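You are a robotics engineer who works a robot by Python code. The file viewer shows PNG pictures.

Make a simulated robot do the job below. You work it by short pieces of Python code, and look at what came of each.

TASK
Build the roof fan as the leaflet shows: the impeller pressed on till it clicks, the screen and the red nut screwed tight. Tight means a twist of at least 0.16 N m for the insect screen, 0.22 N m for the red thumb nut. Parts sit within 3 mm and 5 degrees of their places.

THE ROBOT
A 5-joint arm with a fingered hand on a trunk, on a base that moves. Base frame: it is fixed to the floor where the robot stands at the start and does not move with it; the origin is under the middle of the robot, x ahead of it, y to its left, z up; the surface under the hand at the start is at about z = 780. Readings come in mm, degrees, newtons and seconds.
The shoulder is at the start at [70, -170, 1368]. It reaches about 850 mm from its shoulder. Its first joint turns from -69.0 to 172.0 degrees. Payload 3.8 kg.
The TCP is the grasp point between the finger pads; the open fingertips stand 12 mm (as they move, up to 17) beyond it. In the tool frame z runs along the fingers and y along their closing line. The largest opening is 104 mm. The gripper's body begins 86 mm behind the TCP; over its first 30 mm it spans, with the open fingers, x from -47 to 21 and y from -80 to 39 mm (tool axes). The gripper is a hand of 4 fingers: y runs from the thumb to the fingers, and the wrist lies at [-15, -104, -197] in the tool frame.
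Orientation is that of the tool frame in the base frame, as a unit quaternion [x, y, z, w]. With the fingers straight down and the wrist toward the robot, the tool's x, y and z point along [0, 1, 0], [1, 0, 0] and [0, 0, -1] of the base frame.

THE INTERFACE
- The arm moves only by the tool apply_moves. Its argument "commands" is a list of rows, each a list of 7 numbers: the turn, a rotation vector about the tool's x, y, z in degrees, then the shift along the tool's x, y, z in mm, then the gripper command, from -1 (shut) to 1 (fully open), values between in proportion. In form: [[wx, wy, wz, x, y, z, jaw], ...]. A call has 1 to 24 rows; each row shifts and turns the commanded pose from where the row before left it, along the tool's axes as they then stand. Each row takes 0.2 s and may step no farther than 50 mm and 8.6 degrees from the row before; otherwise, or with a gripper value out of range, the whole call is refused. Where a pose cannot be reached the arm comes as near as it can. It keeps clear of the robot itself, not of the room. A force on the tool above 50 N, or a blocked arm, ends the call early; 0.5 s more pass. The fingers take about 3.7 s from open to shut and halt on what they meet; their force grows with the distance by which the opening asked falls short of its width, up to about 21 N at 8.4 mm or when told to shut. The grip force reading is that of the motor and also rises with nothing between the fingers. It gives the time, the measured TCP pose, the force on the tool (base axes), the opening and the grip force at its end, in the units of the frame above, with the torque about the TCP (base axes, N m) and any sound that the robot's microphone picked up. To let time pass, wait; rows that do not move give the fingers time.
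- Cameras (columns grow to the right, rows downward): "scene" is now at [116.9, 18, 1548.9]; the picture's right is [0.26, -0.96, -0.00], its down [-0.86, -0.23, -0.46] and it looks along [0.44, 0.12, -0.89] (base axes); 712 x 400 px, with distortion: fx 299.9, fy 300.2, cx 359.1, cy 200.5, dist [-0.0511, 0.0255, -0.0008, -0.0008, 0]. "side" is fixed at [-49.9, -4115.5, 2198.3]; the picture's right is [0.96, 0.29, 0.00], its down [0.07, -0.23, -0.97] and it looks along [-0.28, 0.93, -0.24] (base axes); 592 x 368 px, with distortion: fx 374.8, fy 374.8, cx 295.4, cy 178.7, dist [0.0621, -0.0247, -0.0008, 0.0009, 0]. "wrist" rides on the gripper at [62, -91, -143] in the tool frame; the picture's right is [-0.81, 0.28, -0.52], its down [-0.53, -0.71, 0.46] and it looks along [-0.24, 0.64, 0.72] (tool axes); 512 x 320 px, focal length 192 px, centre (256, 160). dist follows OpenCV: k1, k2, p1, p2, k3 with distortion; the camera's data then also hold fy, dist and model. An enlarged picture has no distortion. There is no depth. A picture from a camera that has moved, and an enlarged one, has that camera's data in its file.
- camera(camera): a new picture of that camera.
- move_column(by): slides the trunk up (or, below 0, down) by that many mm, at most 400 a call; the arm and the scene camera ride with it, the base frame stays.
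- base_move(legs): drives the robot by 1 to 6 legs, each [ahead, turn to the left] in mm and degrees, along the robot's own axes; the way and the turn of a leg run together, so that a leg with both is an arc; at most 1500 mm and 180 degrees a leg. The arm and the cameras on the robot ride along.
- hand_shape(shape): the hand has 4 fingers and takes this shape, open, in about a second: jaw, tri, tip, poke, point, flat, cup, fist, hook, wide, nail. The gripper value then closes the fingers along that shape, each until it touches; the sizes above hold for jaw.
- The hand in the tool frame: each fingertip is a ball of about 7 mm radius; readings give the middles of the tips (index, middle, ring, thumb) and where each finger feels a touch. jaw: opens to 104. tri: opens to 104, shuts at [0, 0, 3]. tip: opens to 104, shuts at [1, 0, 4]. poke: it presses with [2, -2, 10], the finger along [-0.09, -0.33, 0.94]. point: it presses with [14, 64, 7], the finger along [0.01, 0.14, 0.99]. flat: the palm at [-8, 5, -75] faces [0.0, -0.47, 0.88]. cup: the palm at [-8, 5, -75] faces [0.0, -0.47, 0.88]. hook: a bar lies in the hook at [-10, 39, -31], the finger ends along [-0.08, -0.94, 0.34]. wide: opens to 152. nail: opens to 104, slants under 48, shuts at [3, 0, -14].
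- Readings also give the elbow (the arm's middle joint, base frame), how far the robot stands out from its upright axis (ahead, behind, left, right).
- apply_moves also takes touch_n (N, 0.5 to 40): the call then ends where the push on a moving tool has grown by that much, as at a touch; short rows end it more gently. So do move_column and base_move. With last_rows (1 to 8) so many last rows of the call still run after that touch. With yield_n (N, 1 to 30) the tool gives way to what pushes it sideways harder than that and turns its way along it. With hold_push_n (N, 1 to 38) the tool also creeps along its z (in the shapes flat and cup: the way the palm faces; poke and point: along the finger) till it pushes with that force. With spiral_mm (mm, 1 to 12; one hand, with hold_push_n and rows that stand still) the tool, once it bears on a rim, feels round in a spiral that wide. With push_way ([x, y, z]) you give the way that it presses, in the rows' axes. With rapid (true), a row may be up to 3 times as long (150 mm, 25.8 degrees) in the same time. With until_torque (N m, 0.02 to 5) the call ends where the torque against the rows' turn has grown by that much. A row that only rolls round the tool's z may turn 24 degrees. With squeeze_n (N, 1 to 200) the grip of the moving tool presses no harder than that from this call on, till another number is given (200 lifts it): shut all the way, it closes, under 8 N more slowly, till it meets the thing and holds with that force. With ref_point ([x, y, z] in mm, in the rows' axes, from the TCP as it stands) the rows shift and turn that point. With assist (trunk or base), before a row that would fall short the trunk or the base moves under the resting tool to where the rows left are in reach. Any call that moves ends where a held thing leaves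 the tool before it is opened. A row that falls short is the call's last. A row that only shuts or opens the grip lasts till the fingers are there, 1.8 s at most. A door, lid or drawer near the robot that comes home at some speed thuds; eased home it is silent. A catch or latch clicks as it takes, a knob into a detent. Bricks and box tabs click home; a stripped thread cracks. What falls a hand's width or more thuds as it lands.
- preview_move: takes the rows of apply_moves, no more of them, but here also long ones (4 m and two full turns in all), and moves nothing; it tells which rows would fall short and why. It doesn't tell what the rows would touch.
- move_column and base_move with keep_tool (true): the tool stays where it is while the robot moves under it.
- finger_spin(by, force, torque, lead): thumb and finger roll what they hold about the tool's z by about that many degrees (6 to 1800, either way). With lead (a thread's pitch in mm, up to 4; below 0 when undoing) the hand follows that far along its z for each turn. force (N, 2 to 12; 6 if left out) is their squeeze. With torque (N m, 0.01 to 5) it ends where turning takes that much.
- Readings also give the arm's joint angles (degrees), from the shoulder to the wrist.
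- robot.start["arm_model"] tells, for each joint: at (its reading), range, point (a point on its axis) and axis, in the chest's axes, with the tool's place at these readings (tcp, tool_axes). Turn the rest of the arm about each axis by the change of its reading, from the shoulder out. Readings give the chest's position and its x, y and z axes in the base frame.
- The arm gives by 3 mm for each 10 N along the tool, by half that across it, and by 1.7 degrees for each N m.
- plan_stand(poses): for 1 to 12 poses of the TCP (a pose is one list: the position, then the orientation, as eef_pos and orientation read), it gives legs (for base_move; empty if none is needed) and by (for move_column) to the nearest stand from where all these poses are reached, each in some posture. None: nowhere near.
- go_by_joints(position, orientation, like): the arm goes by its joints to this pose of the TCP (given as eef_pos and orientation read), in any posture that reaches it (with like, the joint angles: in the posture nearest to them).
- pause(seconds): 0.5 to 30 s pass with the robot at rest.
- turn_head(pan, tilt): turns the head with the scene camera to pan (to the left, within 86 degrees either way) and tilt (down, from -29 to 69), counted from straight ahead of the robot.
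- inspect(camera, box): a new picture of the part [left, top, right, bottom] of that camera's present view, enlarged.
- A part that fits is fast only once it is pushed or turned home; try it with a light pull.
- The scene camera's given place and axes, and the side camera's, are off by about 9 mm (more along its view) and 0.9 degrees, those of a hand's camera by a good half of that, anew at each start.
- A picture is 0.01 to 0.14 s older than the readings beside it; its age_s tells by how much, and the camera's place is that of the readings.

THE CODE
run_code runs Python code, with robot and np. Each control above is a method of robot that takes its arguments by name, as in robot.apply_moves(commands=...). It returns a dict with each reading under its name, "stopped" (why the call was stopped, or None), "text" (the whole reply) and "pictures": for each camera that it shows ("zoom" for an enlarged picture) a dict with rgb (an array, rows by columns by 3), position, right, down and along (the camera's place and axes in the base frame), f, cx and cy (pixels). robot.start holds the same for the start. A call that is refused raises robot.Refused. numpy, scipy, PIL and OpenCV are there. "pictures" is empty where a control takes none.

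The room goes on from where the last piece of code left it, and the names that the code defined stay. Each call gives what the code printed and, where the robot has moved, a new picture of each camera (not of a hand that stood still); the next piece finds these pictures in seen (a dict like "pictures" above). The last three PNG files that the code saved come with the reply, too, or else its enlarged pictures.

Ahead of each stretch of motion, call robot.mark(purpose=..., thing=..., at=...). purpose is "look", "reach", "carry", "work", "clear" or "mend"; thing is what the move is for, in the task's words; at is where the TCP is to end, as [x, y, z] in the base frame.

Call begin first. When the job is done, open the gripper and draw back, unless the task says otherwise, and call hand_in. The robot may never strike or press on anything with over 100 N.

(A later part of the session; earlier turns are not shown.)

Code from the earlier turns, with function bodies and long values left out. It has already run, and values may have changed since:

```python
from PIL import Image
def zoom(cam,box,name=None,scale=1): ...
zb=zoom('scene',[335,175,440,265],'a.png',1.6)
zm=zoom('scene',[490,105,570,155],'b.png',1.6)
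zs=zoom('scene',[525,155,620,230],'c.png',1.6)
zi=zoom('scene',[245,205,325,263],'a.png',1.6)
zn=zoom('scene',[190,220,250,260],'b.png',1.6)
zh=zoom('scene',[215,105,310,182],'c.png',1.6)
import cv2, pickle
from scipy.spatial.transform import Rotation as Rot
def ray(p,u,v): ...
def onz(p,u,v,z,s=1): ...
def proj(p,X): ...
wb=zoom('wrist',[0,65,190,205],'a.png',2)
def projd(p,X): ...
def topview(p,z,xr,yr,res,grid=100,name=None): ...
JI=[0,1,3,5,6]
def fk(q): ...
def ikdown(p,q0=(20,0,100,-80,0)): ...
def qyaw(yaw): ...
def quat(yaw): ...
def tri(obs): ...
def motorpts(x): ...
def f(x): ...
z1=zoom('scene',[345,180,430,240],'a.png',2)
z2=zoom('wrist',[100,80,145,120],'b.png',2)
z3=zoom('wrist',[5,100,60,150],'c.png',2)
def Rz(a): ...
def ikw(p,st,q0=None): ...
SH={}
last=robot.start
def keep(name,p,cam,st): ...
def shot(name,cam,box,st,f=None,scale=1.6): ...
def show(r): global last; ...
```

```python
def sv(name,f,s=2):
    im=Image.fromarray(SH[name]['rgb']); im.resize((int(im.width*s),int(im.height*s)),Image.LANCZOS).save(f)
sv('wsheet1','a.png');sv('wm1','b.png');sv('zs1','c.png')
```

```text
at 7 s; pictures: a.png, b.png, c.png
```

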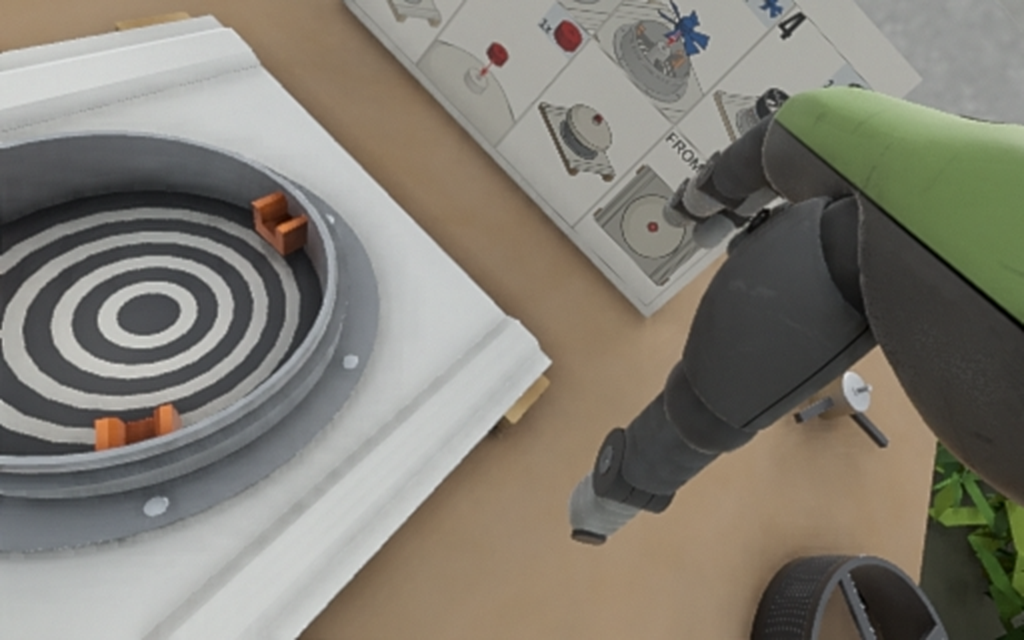

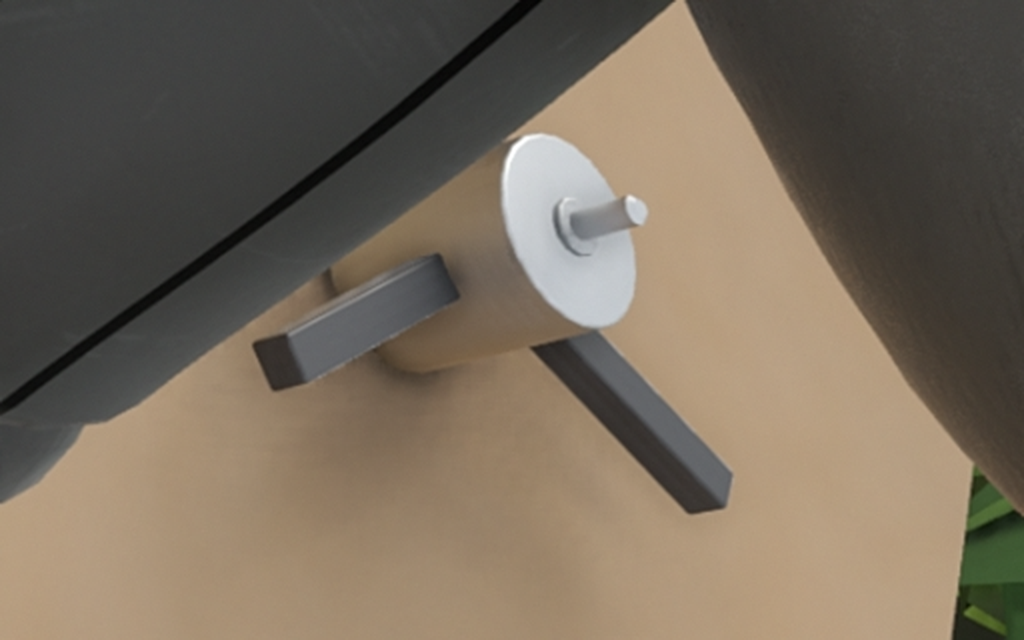

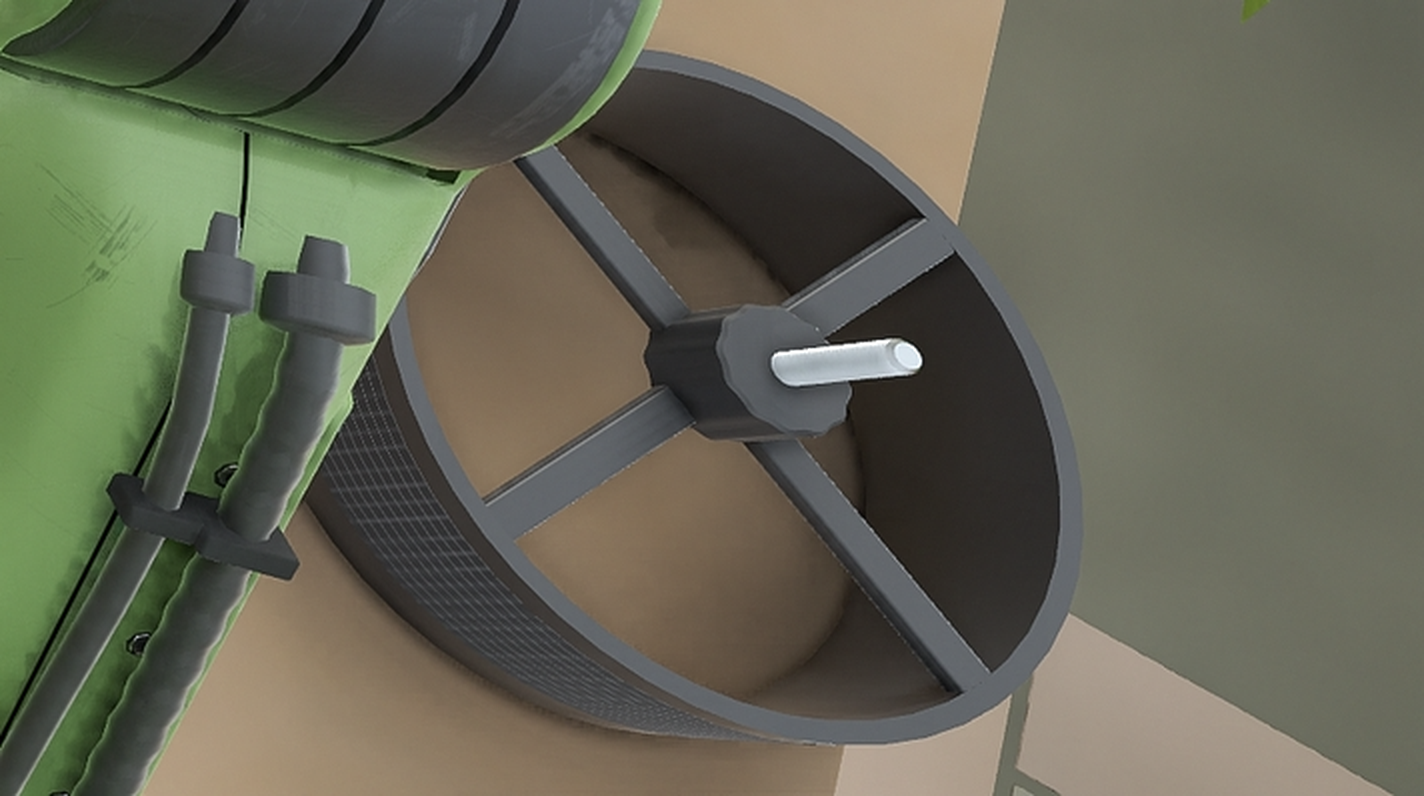

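```python
PAR={};OBS=[];EXTRA=[]
def par(n,v,sig=None,reset=False):
    if n not in PAR or reset: PAR[n]=dict(v=np.array(v,float).ravel(),v0=np.array(v,float).ravel(),sig=sig)
for c,k in (('scene',1),('wrist',.6)):
    par('mt_'+c,[0,0,0],np.array([6,6,9])*k);par('mr_'+c,[0,0,0],0.7*k);par('mf_'+c,[0],0.003)
def nomR(p):
    M=np.array([p['right'],p['down'],p['along']],float).T;U,_,Vt=np.linalg.svd(M);return U@Vt
def rv(a): return cv2.Rodrigues(np.radians(np.array(a,float)))[0]
def cal(p,V=None):
    if isinstance(p,str): p=SH[p]
    if V is None: V={k:a['v'] for k,a in PAR.items()}
    if 'R0' not in p: p['R0']=nomR(p)
    c=p['cam'];k='%s%s'%(c,p['st']);z=np.zeros(3)
    R=p['R0']@rv(V['mr_'+c]+V.get('nr_'+k,z)); t=p['position']+p['R0']@V['mt_'+c]+V.get('nt_'+k,z)
    return dict(position=t,right=R[:,0],down=R[:,1],along=R[:,2],R=R,f=p['f']*(1+V['mf_'+c][0]),cx=p['cx'],cy=p['cy'],rgb=p['rgb'])
def _st(sh):
    p=SH[sh];k='%s%s'%(p['cam'],p['st']);par('nt_'+k,[0,0,0],0.8);par('nr_'+k,[0,0,0],0.15)
def px(uv,s): return (np.array(uv,float).reshape(-1,2)+.5)/s-.5
def addp(sh,fn,uv,s=1,w=1,tag=''): _st(sh);OBS.append(dict(k='p',sh=sh,fn=fn,uv=px(uv,s),w=w,tag=tag))
def addc(sh,fn,uv,s=1,w=1,tag=''): _st(sh);OBS.append(dict(k='c',sh=sh,fn=fn,uv=px(uv,s),w=w,tag=tag))
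def planez(c,uv,z):
    d=np.c_[(uv[:,0]-c['cx'])/c['f'],(uv[:,1]-c['cy'])/c['f'],np.ones(len(uv))]@c['R'].T
    return c['position']+d*((z-c['position'][2])/d[:,2])[:,None]
def ores(o,V,c):
    if o['k']=='p': return (proj(c,np.array(o['fn'](V)).reshape(-1,3))-o['uv']).ravel()
    x,y,z,r=o['fn'](V);X=planez(c,o['uv'],z);d=X-[x,y,z];n=np.linalg.norm(d,axis=1);u=d/n[:,None]
    Q=[x,y,z]+u*r;a=proj(c,Q);t=proj(c,Q+np.c_[-u[:,1],u[:,0],0*n]*.1)-a;t/=np.linalg.norm(t,axis=1)[:,None]
    e=o['uv']-a;return e[:,0]*t[:,1]-e[:,1]*t[:,0]
def solve(free=None,obs=None,verbose=True,it=12):
    obs=OBS if obs is None else obs
    names=list(PAR) if free is None else free
    class Rec(dict):
        def __getitem__(s,k): s.used.add(k);return dict.__getitem__(s,k)
        def get(s,k,d=None): s.used.add(k);return dict.get(s,k,d)
    V={k:a['v'].copy() for k,a in PAR.items()}
    terms=[(lambda V,o=o: ores(o,V,cal(o['sh'],V))*o['w'],True) for o in obs]+[(e,False) for e in EXTRA]
    deps=[]
    for t,_ in terms:
        W=Rec(V);W.used=set();t(W);deps.append([n for n in names if n in W.used])
    off={};n=0
    for k in names: off[k]=n;n+=len(V[k])
    for _ in range(it):
        H=np.eye(n)*1e-6;g=np.zeros(n)
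        for (t,rob),dp in zip(terms,deps):
            if not dp: continue
            r0=np.atleast_1d(t(V));J=[];ix=[]
            for k in dp:
                for i in range(len(V[k])):
                    V[k][i]+=1e-5;J.append((np.atleast_1d(t(V))-r0)/1e-5);V[k][i]-=1e-5;ix.append(off[k]+i)
            J=np.array(J).T;w=1/np.sqrt(1+(r0/1.5)**2) if rob else np.ones(len(r0))
            H[np.ix_(ix,ix)]+=J.T@(J*w[:,None]);g[ix]+=J.T@(r0*w)
        for k in names:
            if PAR[k]['sig'] is not None:
                i=np.arange(off[k],off[k]+len(V[k]));H[i,i]+=1/PAR[k]['sig']**2;g[i]+=(V[k]-PAR[k]['v0'])/PAR[k]['sig']**2
        d=-np.linalg.solve(H,g)
        for k in names: V[k]+=d[off[k]:off[k]+len(V[k])]
        if np.abs(d).max()<0.01: break
    sd=np.sqrt(np.diag(np.linalg.inv(H)))
    for k in names: PAR[k]['v']=V[k];PAR[k]['sd']=sd[off[k]:off[k]+len(V[k])]
    if verbose: print(' '.join('%s/%s:%.1f'%(o['sh'],o['tag'],np.sqrt(np.mean(ores(o,V,cal(o['sh'],V))**2))) for o in obs if verbose is True or np.sqrt(np.mean(ores(o,V,cal(o['sh'],V))**2))>verbose))
def pp(*ks):
    for k in ks: print(k,PAR[k]['v'],'+-',PAR[k].get('sd'))
def VV(): return {k:a['v'] for k,a in PAR.items()}
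# fan base: F=[x,y,z of sheet,yaw]
par('F',[450,30,806,9.4]);par('sheet',[140,170]);par('bolt',[94,4]);par('grill',[1]);par('slot',[62,10.5,10,35,5.5,20])
def FW(V,P): F=V['F'];return np.array(P,float)@rv([0,0,F[3]]).T+F[:3]
def corner(*ks): return lambda V:FW(V,[[sx*V['sheet'][0],sy*V['sheet'][1],0] for sx,sy in ks])
def bolts(*a): return lambda V:FW(V,[[V['bolt'][0]*np.cos(np.radians(t)),V['bolt'][0]*np.sin(np.radians(t)),V['bolt'][1]] for t in a])
def slotp(*ks): # (angle, side, level): inner face outer corners; level 0 bottom, 1 top
    return lambda V:FW(V,[rv([0,0,a])@[V['slot'][0],sd*V['slot'][1],V['slot'][2+l]] for a,sd,l in ks])
FLc,FRc,NLc,NRc=(1,1),(1,-1),(-1,1),(-1,-1)
addp('zsheet0',corner(FLc,FRc,NLc,NRc),[(371,60),(1121,124),(268,663),(1143,752)],2,tag='sh')
addp('zsheet1',corner(FLc,FRc,NLc,NRc),[(589,22),(1102,310),(307,399),(865,777)],2,tag='sh')
addp('wsheet0',corner(FLc,FRc,NRc),[(97,25),(579,274),(455,622)],2,tag='sh')
addp('wsheet1',corner(FLc,FRc),[(211,14),(552,362)],2,tag='sh')
addp('zb0',bolts(120,180,240),[(333,402),(549,551),(784,447)],1.6,tag='bo')
addp('zb1',bolts(120,180,240,300),[(362,360),(523,678),(894,698),(1067,395)],2,tag='bo')
addp('wb0',bolts(180,240,300),[(242,573),(635,534),(747,335)],2,tag='bo')
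addp('wsheet1',bolts(240,300),[(156,506),(350,361)],2,tag='bo')
gc=lambda V:FW(V,[[0,0,V['grill'][0]]])
addp('zb0',gc,[(565,310)],1.6,tag='g');addp('zb1',gc,[(711,383)],2,tag='g');addp('wb0',gc,[(448,335)],2,tag='g');addp('wsheet1',gc,[(149,314)],2,tag='g')
addp('z10',slotp((0,1,0),(0,-1,0),(0,1,1),(0,-1,1),(120,-1,1),(120,1,1),(240,1,1),(240,-1,1)),[(675,218),(783,227),(684,151),(797,159),(412,501),(460,597),(1022,558),(960,644)],2,tag='sl')
addp('z20',slotp((0,1,0),(0,-1,0),(0,1,1),(0,-1,1)),[(351,421),(571,519),(346,227),(585,340)],2,w=.5,tag='sl')
addp('z30',slotp((120,-1,1),(120,1,1),(120,1,0)),[(451,157),(435,344),(517,506)],2,w=.5,tag='sl')
addp('zb1',slotp((0,1,0),(0,-1,0),(120,-1,1),(120,1,0)),[(793,171),(862,212),(493,282),(488,397)],2,tag='sl')
# motor on table
par('M',[870,-335,780,39.4]);par('mot',[75,8.7,20,29.4,47,63.6,20])
def mloc(V,keys):
    L,w,z0,z1,H,Hs,R=V['mot'];o=[]
    for k in keys:
        o.append([0,0,H] if k=='top' else [0,0,Hs] if k=='sh' else rv([0,0,120*k[0]])@[L,k[1]*w/2,z1 if k[2] else z0])
    return np.array(o,float)
def mp(*keys): return lambda V:mloc(V,keys)@rv([0,0,V['M'][3]]).T+V['M'][:3]
addp('zm0',mp('sh',(0,1,1),(0,-1,1),(0,1,0),(-1,1,1),(-1,-1,1),(-1,-1,0),(1,-1,1),(1,1,1),(1,-1,0),(1,1,0)),[(593,230),(329,125),(357,117),(311,151),(821,331),(826,358),(806,382),(391,507),(426,524),(375,531),(409,547)],1.6,w=.7,tag='m')
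addp('zm1',mp('sh',(0,1,1),(0,-1,1),(0,1,0),(-1,1,1),(-1,-1,1),(-1,-1,0)),[(721,400),(450,112),(499,116),(418,134),(1011,655),(1000,696),(960,711)],2,w=.7,tag='m')
addp('wm1',mp('sh',(-1,1,1),(-1,-1,1),(-1,-1,0),(1,-1,1),(1,1,1),(1,-1,0),(1,1,0)),[(638,210),(733,474),(726,508),(690,514),(286,333),(306,383),(252,343),(273,391)],2,w=.7,tag='m')
mtop=lambda V:(*V['M'][:2],V['M'][2]+V['mot'][4],V['mot'][6]);mbot=lambda V:(*V['M'][:3],V['mot'][6])
addc('zm0',mtop,[(477,263),(642,290),(542,214),(578,339)],1.6,.7,'mt');addc('zm0',mbot,[(389,385),(490,459),(405,423),(525,450)],1.6,.5,'mb')
addc('zm1',mtop,[(539,398),(620,333),(771,465),(690,536)],2,.7,'mt');addc('zm1',mbot,[(374,497)],2,.5,'mb')
addc('wm1',mtop,[(501,190),(540,134),(636,273),(597,327)],2,.7,'mt');addc('wm1',mbot,[(420,373),(390,360),(331,280)],2,.5,'mb')
par('tz',[780],4);EXTRA.append(lambda V:(V['M'][2]-V['tz'])/0.3)
# leaflet features
def gray(n): return cv2.cvtColor(SH[n]['rgb'],cv2.COLOR_RGB2GRAY)
ref=gray('zl0');mask=np.zeros_like(ref);cv2.fillPoly(mask,[np.array([(122,28),(598,56),(520,372),(126,342)])],255)
LP=cv2.goodFeaturesToTrack(ref,70,0.02,22,mask=mask).reshape(-1,2)
cr=SH['zl0']
par('leaf',[700,80,785,9.4,20.])
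def leafX(V,uv):
    c=cal('zl0',V);L=V['leaf'];n=rv([0,0,L[3]])@rv([0,L[4],0])@[1,0,0]
    d=np.c_[(uv[:,0]-c['cx'])/c['f'],(uv[:,1]-c['cy'])/c['f'],np.ones(len(uv))]@c['R'].T
    return c['position']+d*((np.array([L[0],80,785])-c['position'])@n/(d@n))[:,None]
def addleaf(n):
    V=VV();H,_=cv2.findHomography(LP,proj(cal(n),leafX(V,LP)))
    for rad in (40,5):
        W=cv2.warpPerspective(gray(n),H,ref.shape[::-1],flags=cv2.INTER_CUBIC|cv2.WARP_INVERSE_MAP)
        Wp=cv2.copyMakeBorder(W,80,80,80,80,0);Rp=cv2.copyMakeBorder(cv2.GaussianBlur(ref,(0,0),.7),80,80,80,80,0);A=[];B=[]
        for (u,v) in LP.astype(int):
            t=Rp[v+80-14:v+80+15,u+80-14:u+80+15];m=cv2.matchTemplate(Wp[v+66-rad:v+95+rad,u+66-rad:u+95+rad],t,cv2.TM_CCOEFF_NORMED)
            _,mx,_,(i,j)=cv2.minMaxLoc(m)
            if mx>.8 and 0<i<2*rad and 0<j<2*rad:
                di=.5*(m[j,i-1]-m[j,i+1])/(m[j,i-1]-2*mx+m[j,i+1]);dj=.5*(m[j-1,i]-m[j+1,i])/(m[j-1,i]-2*mx+m[j+1,i])
                A.append((u,v));B.append((u+i+di-rad,v+j+dj-rad))
        if len(A)<6: print(n,'few');return
        A=np.array(A,float);B=cv2.perspectiveTransform(np.array(B,float)[None],H)[0]
        H,inl=cv2.findHomography(A,B,cv2.RANSAC,1.0);inl=inl.ravel()>0
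    print(n,inl.sum());A=A[inl];addp(n,lambda V,A=A:leafX(V,A),B[inl],1,1.0,'leaf')
solve(free=[k for k in PAR if k!='leaf'])
for n in ('zl1','wl0','wl1'): addleaf(n)
solve();pp(*PAR)
```

```text
zsheet0/sh:0.3 zsheet1/sh:0.4 wsheet0/sh:0.3 wsheet1/sh:0.3 zb0/bo:0.5 zb1/bo:0.1 wb0/bo:0.3 wsheet1/bo:0.2 zb0/g:0.2 zb1/g:0.3 wb0/g:0.9 wsheet1/g:0.1 z10/sl:0.5 z20/sl:0.7 z30/sl:0.6 zb1/sl:0.2 zm0/m:0.6 zm1/m:0.5 wm1/m:0.4 zm0/mt:0.2 zm0/mb:0.3 zm1/mt:0.2 zm1/mb:0.1 wm1/mt:0.4 wm1/mb:1.1
zl1 69
wl0 33
wl1 47
zsheet0/sh:0.3 zsheet1/sh:0.4 wsheet0/sh:0.3 wsheet1/sh:0.4 zb0/bo:0.5 zb1/bo:0.2 wb0/bo:0.3 wsheet1/bo:0.2 zb0/g:0.2 zb1/g:0.2 wb0/g:0.9 wsheet1/g:0.2 z10/sl:0.5 z20/sl:0.7 z30/sl:0.6 zb1/sl:0.2 zm0/m:0.6 zm1/m:0.5 wm1/m:0.5 zm0/mt:0.2 zm0/mb:0.3 zm1/mt:0.2 zm1/mb:0.0 wm1/mt:0.4 wm1/mb:1.2 zl1/leaf:0.1 wl0/leaf:0.1 wl1/leaf:0.1
mt_scene [-5.49 -8.12  4.01] +- [2.57 2.37 5.74]
mr_scene [-0.58 -0.54 -0.18] +- [0.16 0.21 0.31]
mf_scene [0.] +- [0.]
mt_wrist [1.45 2.33 2.57] +- [2.88 2.42 3.02]
mr_wrist [-0.03  0.47 -0.17] +- [0.23 0.21 0.26]
mf_wrist [-0.] +- [0.]
F [445.22  44.12 812.3    9.68] +- [2.33 2.18 3.82 0.34]
sheet [140.63 170.59] +- [1.29 1.54]
bolt [95.48  5.8 ] +- [0.86 0.98]
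grill [1.28] +- [1.14]
slot [60.34 11.   13.7  43.35  5.5  20.  ] +- [   0.55    0.14    0.87    0.93 1000.   1000.  ]
nt_scene0 [ 0.11  0.1  -0.01] +- [0.73 0.74 0.69]
nr_scene0 [-0.02 -0.02  0.01] +- [0.11 0.11 0.11]
nt_scene1 [-0.01  0.03  0.05] +- [0.74 0.73 0.68]
nr_scene1 [-0.01 -0.   -0.01] +- [0.11 0.11 0.11]
nt_wrist0 [-0.06 -0.28  0.05] +- [0.72 0.73 0.7 ]
nr_wrist0 [ 0.04  0.04 -0.02] +- [0.12 0.12 0.11]
nt_wrist1 [-0.03  0.15 -0.1 ] +- [0.73 0.73 0.69]
nr_wrist1 [-0.04  0.02 -0.  ] +- [0.12 0.12 0.11]
M [ 860.71 -313.22  780.43   39.87] +- [5.64 5.18 3.5  0.35]
mot [73.69  9.14 20.03 29.22 47.07 63.77 19.83] +- [0.66 0.27 0.63 0.63 0.72 0.84 0.25]
tz [780.43] +- [3.49]
leaf [695.49  80.   785.     9.64  30.04] +- [   5.34 1000.   1000.      0.43    0.29]
at 7 s; pictures: none, as the robot has not moved
```

```python
def stand(r=None):
    r=r or last;c=r['chest position'];ax=r['chest axes'][0];return (c[0],c[1],np.degrees(np.arctan2(ax[1],ax[0])),c[2])
def pose(r=None):
    r=r or last;return np.array(r['eef_pos'],float),Rot.from_quat(r['orientation']).as_matrix()
def yawof(R): return np.degrees(np.arctan2(R[1,1],R[0,1]))
def qnow(): return np.array(last['joint angles'])[JI]
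def brief(r):
    global last
    last=r;p,R=pose(r)
    print('t',r.get('clock'),'pos',p,'yaw %.2f'%yawof(R),'tilt',np.degrees(R[:2,2]),'F',r['contact_force'],'M',r['moment'],'gap',r['finger_gap'],'grip',r['gripper_force'],'q',qnow(),'stand',np.array(stand()))
    for l in r['text'].split('\n'):
        if not l.startswith(('clock','eef_pos','orientation','contact_force','moment','finger_gap','gripper_force','shape','joint angles','elbow','trunk travel','robot x','stands out','chest','head pan')): print('   ',l)
    return r
def J(mm): return float(np.clip(mm/104*2-1,-1,1))
from scipy.interpolate import splprep,splev
def pathpts(wps,step,ease=True):
    P=np.array([pose()[0]]+[np.array(w,float) for w in wps])
    if len(P)>2:  # round the corners
        for _ in range(4): P=np.vstack([P[0]]+[x for a,b in zip(P[:-1],P[1:]) for x in (.75*a+.25*b,.25*a+.75*b)]+[P[-1]])
    s=np.r_[0,np.cumsum(np.linalg.norm(np.diff(P,axis=0),axis=1))]
    n=int(np.clip(np.ceil(s[-1]/step*(1.3 if ease else 1)),1,24));t=np.arange(1,n+1)/n
    if ease: t=.4*t+.6*(3*t*t-2*t**3)
    return np.stack([np.interp(t*s[-1],s,P[:,i]) for i in range(3)],1)
def torows(poses,jaws):
    p,R=pose();rows=[]
    for (P,Q),j in zip(poses,jaws):
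        rows.append([*map(float,np.degrees(Rot.from_matrix(R.T@Q).as_rotvec())),*map(float,R.T@(P-p)),float(j)]);p,R=P,Q
    return rows
def plan(wps,jaw,step=35,ease=True,level=True):
    pts=pathpts(wps,step,ease);st=stand();p0,R0=pose();a=ikw(p0,st,qnow());q=a[0];poses=[]
    E=Rot.from_matrix(R0@qyaw(a[2]).T).as_rotvec()
    for i,P in enumerate(pts):
        q,e,y,_,_=ikw(P,st,q)
        if e>1: print('IK short',P,e)
        k=(1-(i+1)/len(pts)) if level else 1
        poses.append((P,Rot.from_rotvec(E*k).as_matrix()@qyaw(y)))
    return torows(poses,[jaw]*len(pts) if np.isscalar(jaw) else np.interp(np.arange(1,len(pts)+1)/len(pts),*jaw))
st=stand();print(st)
Mo=[860.7,-313.2,821]
for cz in (1230,1250,1270,1290,1310):
    a=ikw(Mo,(*st[:3],cz));b=ikw(np.add(Mo,[0,0,70]),(*st[:3],cz));print(cz,a[0],a[2],b[2],a[3][0])
def arc(st,a,t):
    x,y,h,cz=st;ch=a*np.sinc(t/360);return (x+ch*np.cos(np.radians(h+t/2)),y+ch*np.sin(np.radians(h+t/2)),h+t,cz)
for a_,t_ in ((0,25),(-40,25),(-70,25),(-70,30),(-100,25)):
    s2=arc((*st[:3],1280),a_,t_);a=ikw([445,44,860],s2);b=ikw([445,44,925],s2);print(a_,t_,np.array(s2),a[0],a[2],b[2],b[1],a[4])
print(leafX(VV(),np.array([(526,379),(607,51.)])))
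```

```text
(139.4, -144.6, np.float64(27.12876605937367), 1368.8)
1230 [ 25.34  31.23  75.64 -79.3   51.14] -32.16159018862599 -36.6228993446514 [ 493.7  -351.28  980.38]
1250 [ 24.47  30.59  73.07 -75.24  50.34] -30.558202534542215 -35.568013515171145 [ 489.56 -349.77  996.37]
1270 [ 23.84  29.93  70.15 -71.    49.31] -28.860031543018312 -34.32551367701291 [ 486.23 -347.64 1012.93]
1290 [ 23.48  29.23  66.83 -66.57  48.09] -27.096289406923173 -32.91857724106585 [ 483.87 -344.78 1030.14]
1310 [ 23.43  28.49  63.03 -61.93  46.67] -25.294456981786364 -31.37358786610689 [ 482.66 -341.12 1048.07]
0 25 [ 139.4  -144.6    52.13 1280.  ] [-22.52  -7.17 139.27 -80.1  -11.04] 58.22493875064173 61.2149167190306 24.715083093511765 [ 336.48 -125.46 -420.  ]
-40 25 [ 108.84 -169.91   52.13 1280.  ] [-15.1   -4.35 134.26 -82.33  -6.97] 56.57591838824262 57.62073086717007 0.00799489346945404 [ 375.23 -134.05 -420.  ]
-70 25 [  85.91 -188.89   52.13 1280.  ] [ -9.92  -2.69 130.03 -83.17  -4.39] 55.17509948217459 55.789762489020625 0.007994893469321545 [ 404.28 -140.49 -420.  ]
-70 30 [  88.08 -191.02   57.13 1280.  ] [-12.59   3.58 132.29 -82.81   5.83] 53.25264465829832 52.4148007200037 0.007994893469455474 [ 391.11 -172.22 -420.  ]
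-100 25 [  62.99 -207.88   52.13 1280.  ] [ -5.    -1.32 125.42 -83.43  -2.17] 53.74687042951971 54.03086390556809 0.007994893469390934 [ 433.34 -146.93 -420.  ]
[[ 730.27 -123.02  785.53]
 [ 878.9   -96.17 1046.68]]
at 7 s; pictures: none, as the robot has not moved
```

```python
robot.mark(purpose='reach',thing='motor',at=[861,-313,821])
brief(robot.hand_shape(shape='tri'))
rows=plan([[720,-240,1025],[860.7,-313.2,1032]],J(72),step=40)
print(len(rows),np.abs(np.array(rows)).max(0))
pv=robot.preview_move(commands=rows);print(pv['text'])
```

```text
t 7.6 pos [ 549.1 -111.6 1012.4] yaw 26.91 tilt [ 0.14 -0.22] F [-0.1, -0.1, 1.0] M [-0.01, 0.04, 0.0] gap 102.2 grip 0.0 q [ -7.2   0.6 143.2 -99.    0.4] stand [ 139.3  -144.8    27.14 1368.8 ]
    fingertips: [[9.4, 58.4, 3.0], [-9.3, 58.6, 3.8], [-24.5, -7.7, -49.6], [0.2, -58.8, 2.3]]
13 [ 0.02  0.02  8.21 23.66 35.75  1.98  0.38]
every row is in reach
fingertips at the last pose, as now bent (base frame): [[913.0, -341.0, 1030.0], [903.0, -356.0, 1029.0], [840.0, -329.0, 1083.0], [813.0, -278.0, 1031.0]]
at 8 s; pictures: scene, wrist, side
```

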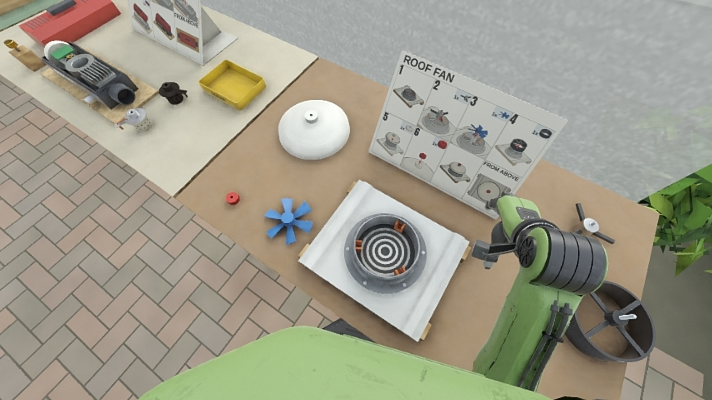

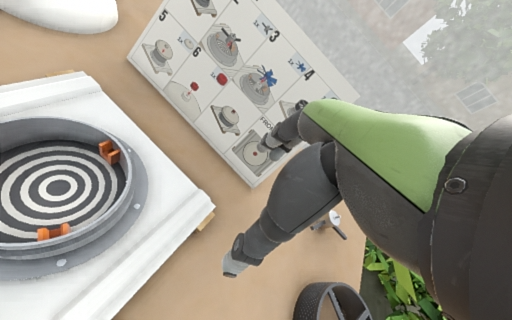

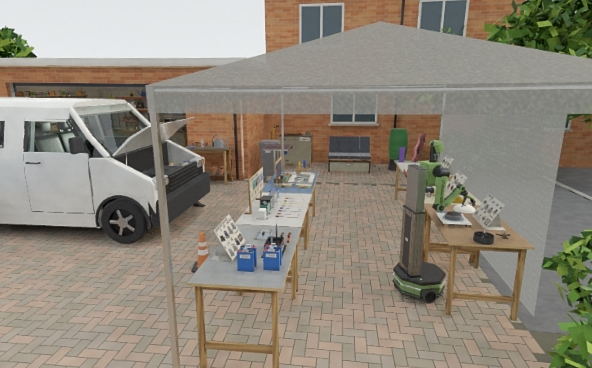

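```python
brief(robot.apply_moves(commands=rows))
def boxat(cam,X,rad,minpx=26):
    p=robot.camera(camera=cam)['pictures'][cam]
    X=np.array(X,float).reshape(-1,3);P=np.array([x+np.array(d)*rad for x in X for d in [(1,0,0),(-1,0,0),(0,1,0),(0,-1,0),(.7,.7,0),(-.7,.7,0),(.7,-.7,0),(-.7,-.7,0)]])
    uv=projd(p,P);h,w=p['rgb'].shape[:2];lo=uv.min(0)-2;hi=uv.max(0)+2;c=(lo+hi)/2;e=np.maximum((hi-lo)/2,minpx/2)
    return [int(max(0,c[0]-e[0])),int(max(0,c[1]-e[1])),int(min(w,c[0]+e[0])),int(min(h,c[1]+e[1]))]
def look(name,cam,X,rad,st,f=None,scale=2): return shot(name,cam,boxat(cam,X,rad),st,f,scale)
look('wm2','wrist',[861,-313,815],80,2,'a.png')
shot('wl2','wrist',[0,0,200,320],2)
if last['stopped'] is None and abs(last['eef_pos'][2]-1032)<8:
    brief(robot.move_column(by=-163))
    look('wm3','wrist',[861,-313,815],80,3,'b.png');look('zm3','scene',[861,-313,825],80,3,'c.png')
```

```text
t 10.7 pos [ 862.7 -312.7 1034. ] yaw -36.66 tilt [ 0.05 -0.1 ] F [-0.2, 0.9, -1.0] M [0.03, -0.01, -0.01] gap 71.8 grip 0.0 q [ 30.5  33.3  82.6 -92.7  51.7] stand [ 139.6  -145.     27.13 1368.8 ]
    fingertips: [[8.5, 43.1, 4.2], [-8.6, 43.4, 3.9], [-25.3, -7.1, -56.2], [-0.6, -44.1, 2.9]]
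    joints allow a turn about the tool's z of: [0.0, 0.0]
t 13.3 pos [ 862.1 -313.4  871.9] yaw -36.61 tilt [ 0.15 -0.05] F [0.3, 0.0, -0.9] M [0.02, 0.0, 0.0] gap 71.8 grip 0.1 q [ 30.3  33.3  82.7 -92.7  51.9] stand [ 139.9  -145.1    27.13 1206.5 ]
    fingertips: [[8.5, 43.1, 4.2], [-8.6, 43.4, 3.9], [-25.3, -7.1, -56.2], [-0.6, -44.1, 2.9]]
at 13 s; pictures: scene, wrist, side, a.png, b.png, c.png
```

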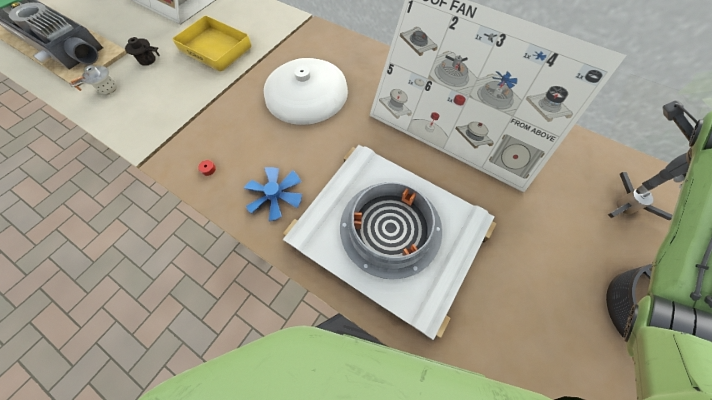

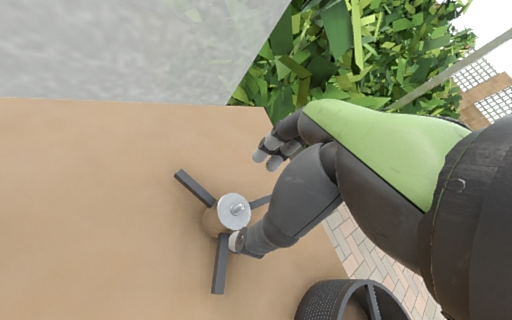

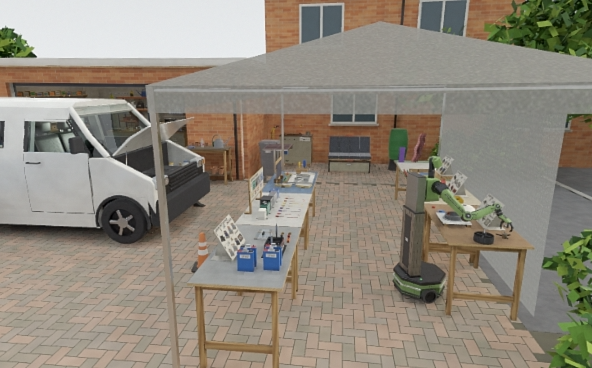

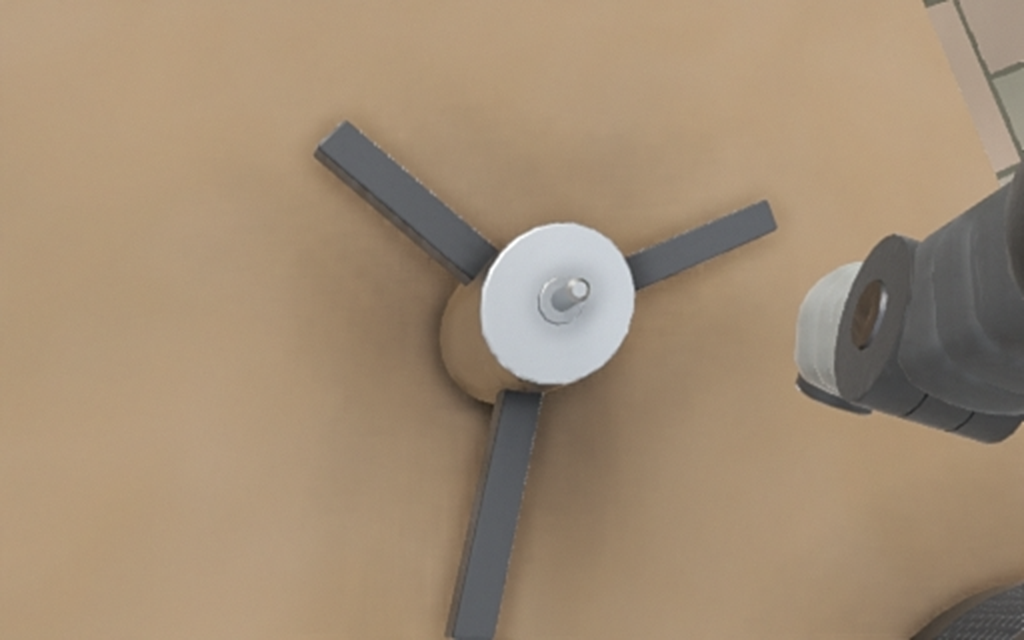

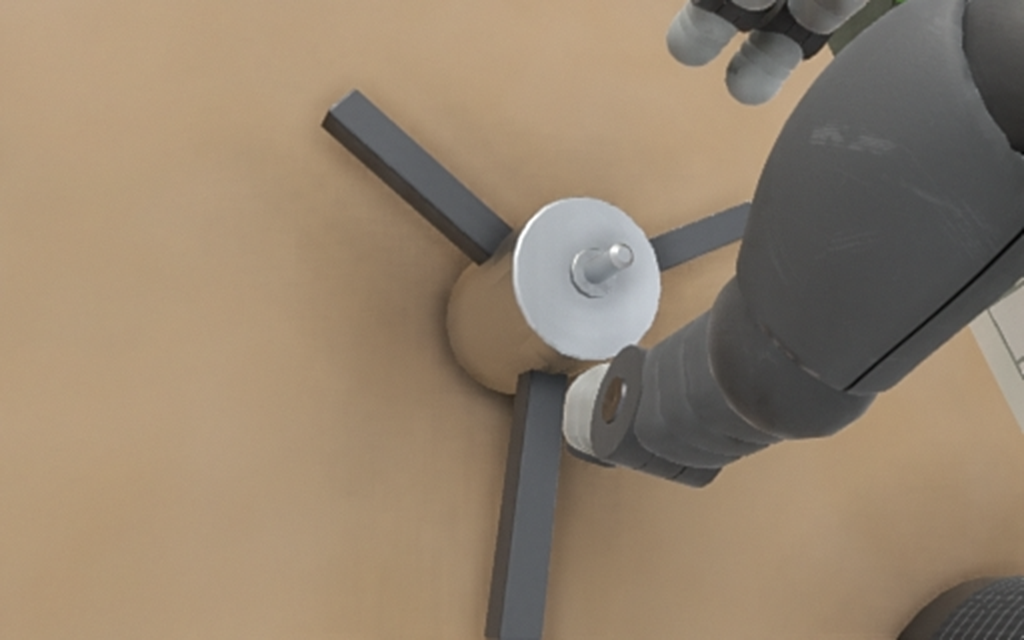

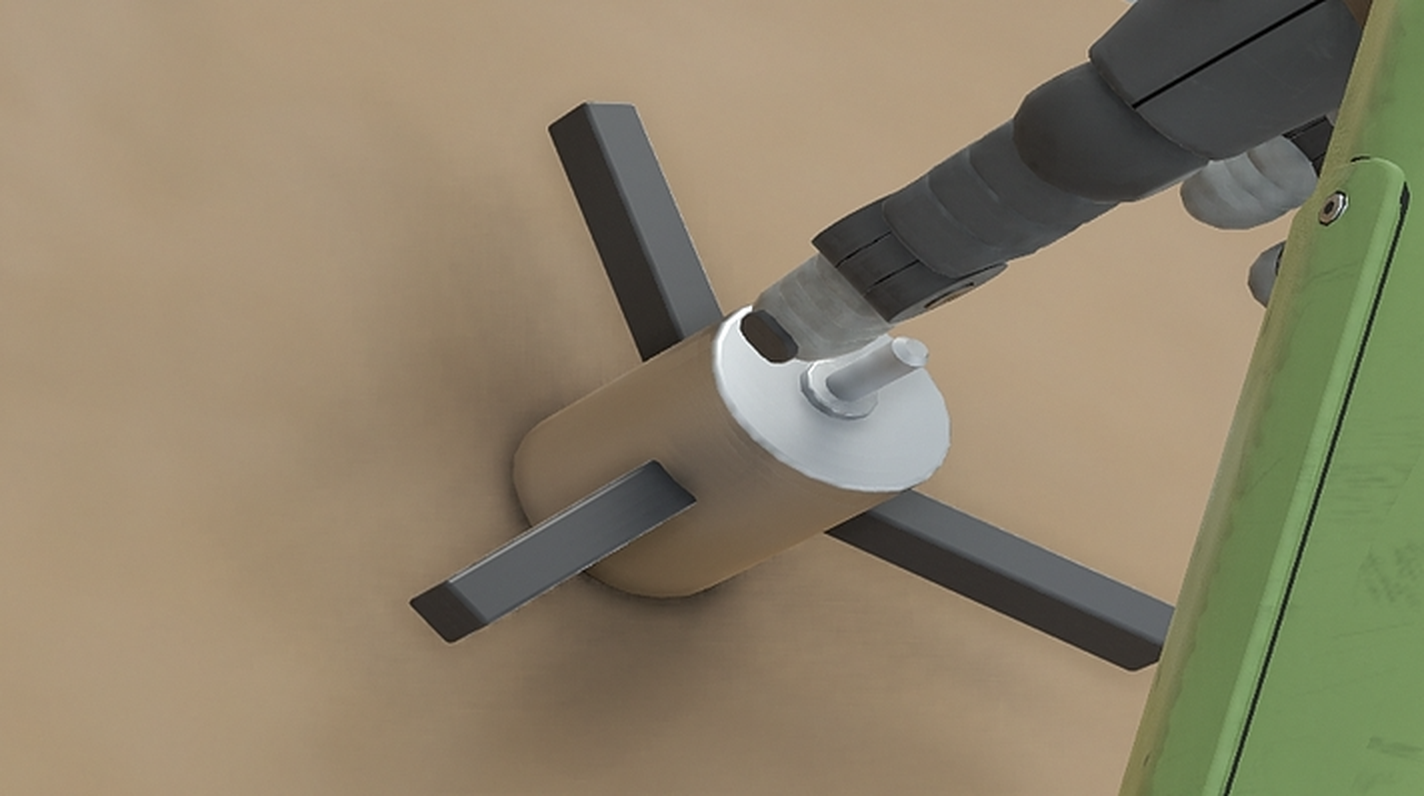

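```python
addp('wm2',mp('sh',(0,1,1),(0,-1,1),(0,1,0),(-1,1,1),(-1,-1,1)),[(579,288),(319,146),(346,120),(314,155),(767,199),(778,228)],2,w=.8,tag='m')
addc('wm2',mtop,[(480,310),(560,222),(636,295),(555,385)],2,.7,'mt');addc('wm2',mbot,[(441,340),(455,380)],2,.5,'mb')
addp('wm3',mp('sh',(0,1,1),(0,-1,1),(0,1,0)),[(622,255),(329,111),(356,89),(321,125)],2,w=.8,tag='m')
addc('wm3',mtop,[(513,270),(582,197),(661,285),(592,360)],2,.7,'mt');addc('wm3',mbot,[(448,320),(465,369)],2,.5,'mb')
addp('zm3',mp('sh',(0,1,1),(0,-1,1),(0,1,0),(-1,-1,0),(1,-1,1),(1,1,1),(1,-1,0),(1,1,0)),[(912,352),(585,101),(634,105),(548,128),(1133,671),(447,581),(487,623),(408,602),(449,644)],2,w=.6,tag='m')
addc('zm3',mtop,[(713,355),(951,435),(875,492)],2,.6,'mt');addc('zm3',mbot,[(513,475),(668,597)],2,.4,'mb')
look('zl3','scene',[[690,290,785],[730,-123,785],[879,-96,1047],[800,300,1047]],10,3);addleaf('zl3')
look('zb3','scene',[445,44,830],115,3,'a.png')
look('zsheet3','scene',[445,44,812],225,3,'b.png')
look('zi3','scene',[335,295,795],85,3);look('zn3','scene',[272,465,790],35,3);look('zh3','scene',[605,485,800],135,3)
solve(verbose=.6);pp('mt_scene','mr_scene','mt_wrist','mr_wrist','F','M','mot')
def draw(sh,pts=(),circ=(),f='c.png',s=2,balls=()):
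    c=cal(sh);im=cv2.resize(c['rgb'],None,fx=s,fy=s,interpolation=cv2.INTER_CUBIC)
    T=lambda X:(proj(c,np.array(X,float).reshape(-1,3))+.5)*s-.5
    if len(pts):
        for u,v in T(pts): cv2.drawMarker(im,(int(round(u)),int(round(v))),(255,0,255),cv2.MARKER_CROSS,9,1)
    for x,y,z,r in circ:
        t=np.linspace(0,2*np.pi,60)
        for u,v in T(np.c_[x+r*np.cos(t),y+r*np.sin(t),z+0*t]): cv2.circle(im,(int(round(u)),int(round(v))),1,(0,255,0),-1)
    for X in balls:
        u,v=T(X)[0];cv2.circle(im,(int(round(u)),int(round(v))),int(7*c['f']*s/((X-c['position'])@c['along'])),(255,255,0),1)
    Image.fromarray(im).save(f)
def tipsw(r=None):
    r=r or last;p,R=pose(r);return np.array(r['fingertips'])@R.T+p
look('wt3','wrist',tipsw()[[0,1,3]],14,3)
draw('wt3',pts=tipsw(),balls=tipsw(),circ=[mtop(VV())])
```

```text
zl3 65
wb0/g:1.0 z20/sl:0.7 z30/sl:0.6 zm0/m:0.6 wm1/mb:1.2
mt_scene [-5.96 -8.26  5.85] +- [1.87 2.13 3.32]
mr_scene [-0.64 -0.53 -0.05] +- [0.14 0.15 0.16]
mt_wrist [0.28 2.38 2.14] +- [1.85 1.78 2.42]
mr_wrist [-0.12  0.47 -0.04] +- [0.15 0.16 0.16]
F [443.94  44.28 813.28   9.55] +- [1.56 1.57 3.27 0.16]
M [ 856.67 -312.42  781.33   39.77] +- [1.61 1.52 2.88 0.18]
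mot [73.34  9.17 19.91 29.07 46.87 63.5  19.76] +- [0.22 0.2  0.53 0.52 0.56 0.6  0.14]
at 13 s; pictures: a.png, b.png, c.png
```

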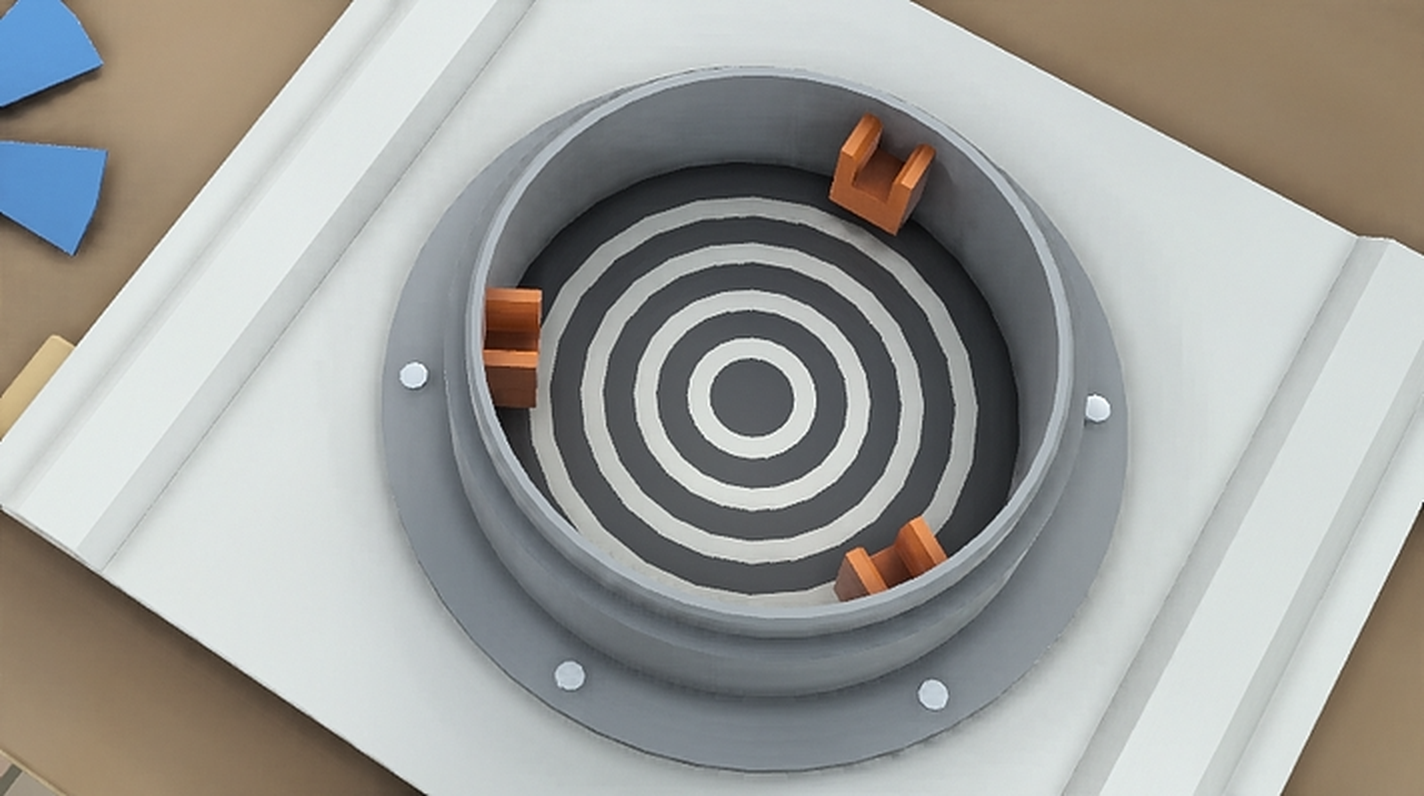

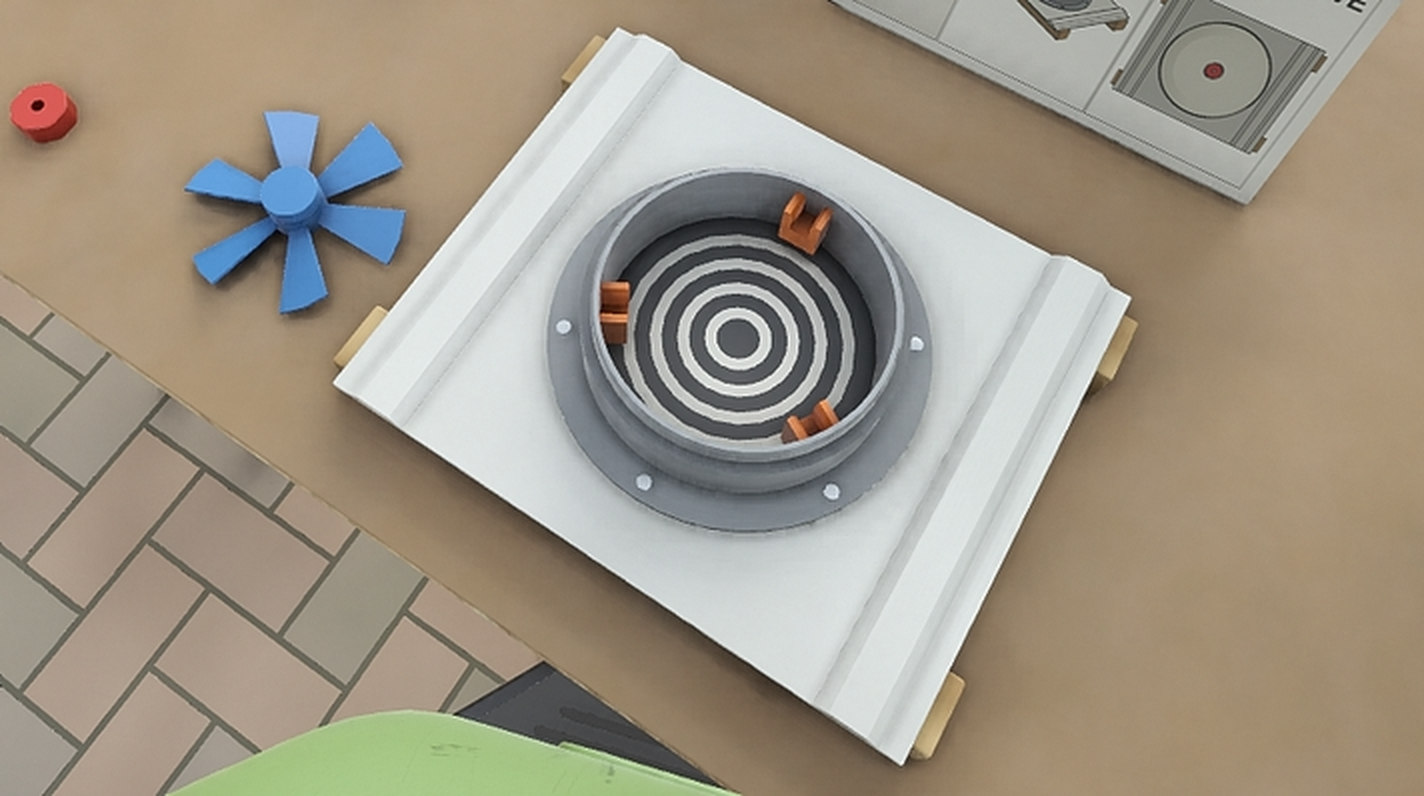

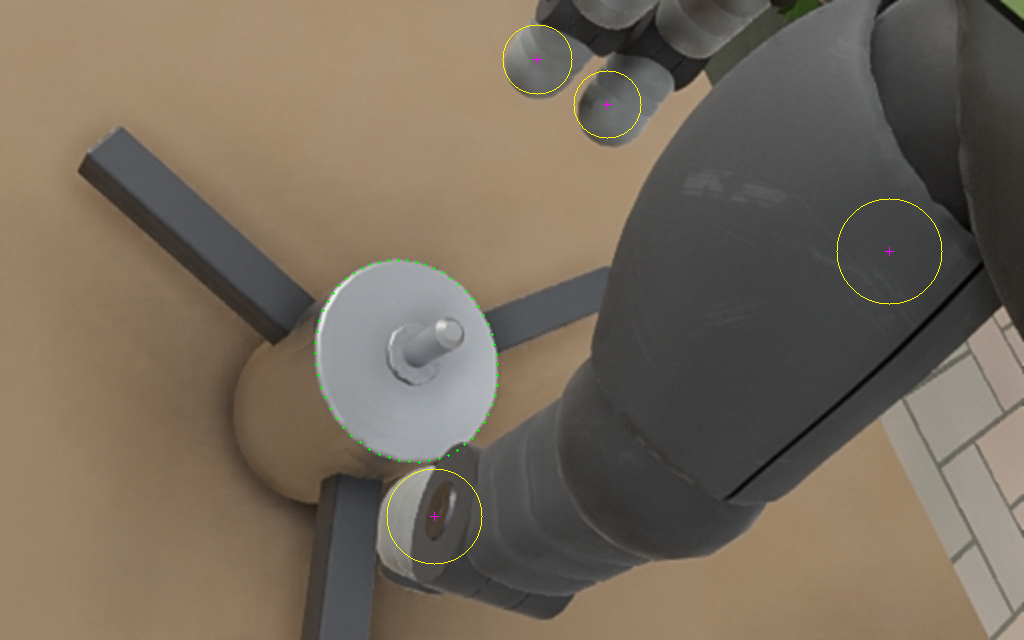

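```python
addp('zsheet3',corner(FLc,FRc,NLc,NRc),[(617,28),(1132,297),(333,382),(903,765)],2,tag='sh')
addp('zb3',bolts(120,180,240,300),[(413,375),(569,676),(933,694),(1097,407)],2,tag='bo');addp('zb3',gc,[(751,397)],2,tag='g')
addp('zb3',slotp((0,1,0),(0,-1,0),(120,-1,1),(120,1,0)),[(830,198),(895,234),(541,290),(535,408)],2,tag='sl')
addp('z20',lambda V:FW(V,[[V['slot'][0],V['slot'][4],V['slot'][5]],[V['slot'][0],-V['slot'][4],V['slot'][5]]]),[(408,358),(522,414)],2,w=.5,tag='fl')
par('rim',[50,76,79])
rimi=lambda V:(*V['F'][:2],V['F'][2]+V['rim'][0],V['rim'][1]);rimo=lambda V:(*V['F'][:2],V['F'][2]+V['rim'][0],V['rim'][2])
addc('zb3',rimi,[(485,315),(760,76),(1059,330),(770,607)],2,.7,'ri');addc('zb3',rimo,[(475,318),(1069,330),(770,617)],2,.5,'ro')
addc('wb0',rimi,[(58,235),(350,58),(712,275),(400,468)],2,.5,'ri')
addc('z10',rimi,[(328,410),(720,66),(1125,440)],2,.5,'ri')
# fingertips as weak ties between wrist camera and tool
def toolpose(sh,V):
    p=SH[sh];P,R=pose(p['rd']);k='wrist%s'%p['st'];z=np.zeros(3)
    if 'R0' not in p: p['R0']=nomR(p)
    D=p['R0']@rv(V.get('nr_'+k,z))@p['R0'].T
    return p['position']+V.get('nt_'+k,z)+D@(P-p['position']),D@R
def intool(sh,P): 
    def fn(V):
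        t,R=toolpose(sh,V);return np.array(P(V) if callable(P) else P)@R.T+t
    return fn
addp('wt3',intool('wt3',np.array(last['fingertips'])[:2]),[(539,63),(611,110)],2,w=.25,tag='tips')
solve(verbose=.8);pp('mt_scene','mr_scene','mt_wrist','mr_wrist','F','M','mot','slot','rim','sheet','tz')
t,R=toolpose('wt3',VV());print(t,pose()[0],yawof(R))
```

```text
wb0/g:1.0 wm1/mb:1.2 zb3/ri:1.0 zb3/ro:1.0 wt3/tips:0.8
mt_scene [-6.58 -8.69  5.68] +- [1.59 1.56 2.74]
mr_scene [-0.63 -0.51 -0.05] +- [0.13 0.14 0.15]
mt_wrist [0.14 1.79 1.83] +- [1.04 1.02 1.95]
mr_wrist [-0.11  0.47 -0.04] +- [0.15 0.15 0.15]
F [444.07  44.78 813.81   9.54] +- [1.48 1.22 2.33 0.15]
M [ 857.16 -312.12  781.56   39.77] +- [1.29 1.27 1.95 0.18]
mot [73.39  9.17 19.91 29.08 46.89 63.53 19.78] +- [0.2  0.2  0.53 0.52 0.55 0.6  0.14]
slot [60.09 10.94 13.71 43.25  5.53 27.45] +- [0.23 0.1  0.77 0.79 0.25 0.87]
rim [52.26 74.88 77.22] +- [1.12 0.39 0.67]
sheet [139.92 169.92] +- [0.55 0.68]
tz [781.55] +- [1.96]
[ 861.96 -313.67  871.94] [ 862.1 -313.4  871.9] -36.63639087226305
at 13 s; pictures: none, as the robot has not moved
```

```python
robot.mark(purpose='reach',thing='motor',at=[857.2,-312,824])
rows=plan([[857.2,-312,850],[857.2,-312,824]],J(58),step=12)
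brief(robot.apply_moves(commands=rows))
look('wm4','wrist',[857,-312,822],45,4)
draw('wm4',pts=tipsw(),balls=tipsw(),circ=[mtop(VV())],f='a.png')
```

```text
t 14.9 pos [ 856.5 -311.2  824.6] yaw -34.21 tilt [-0.15  0.05] F [-1.3, 0.4, -0.4] M [0.0, -0.01, 0.0] gap 57.3 grip 0.1 q [ 26.2  31.9  79.8 -85.3  52.3] stand [ 140.2  -145.2    27.13 1206.5 ]
    fingertips: [[9.7, 35.6, 3.6], [-9.4, 35.1, 4.1], [-25.3, -7.1, -56.2], [0.3, -36.3, 2.7]]
    joints allow a turn about the tool's z of: [0.0, 0.0]
at 15 s; pictures: scene, wrist, side, a.png
```

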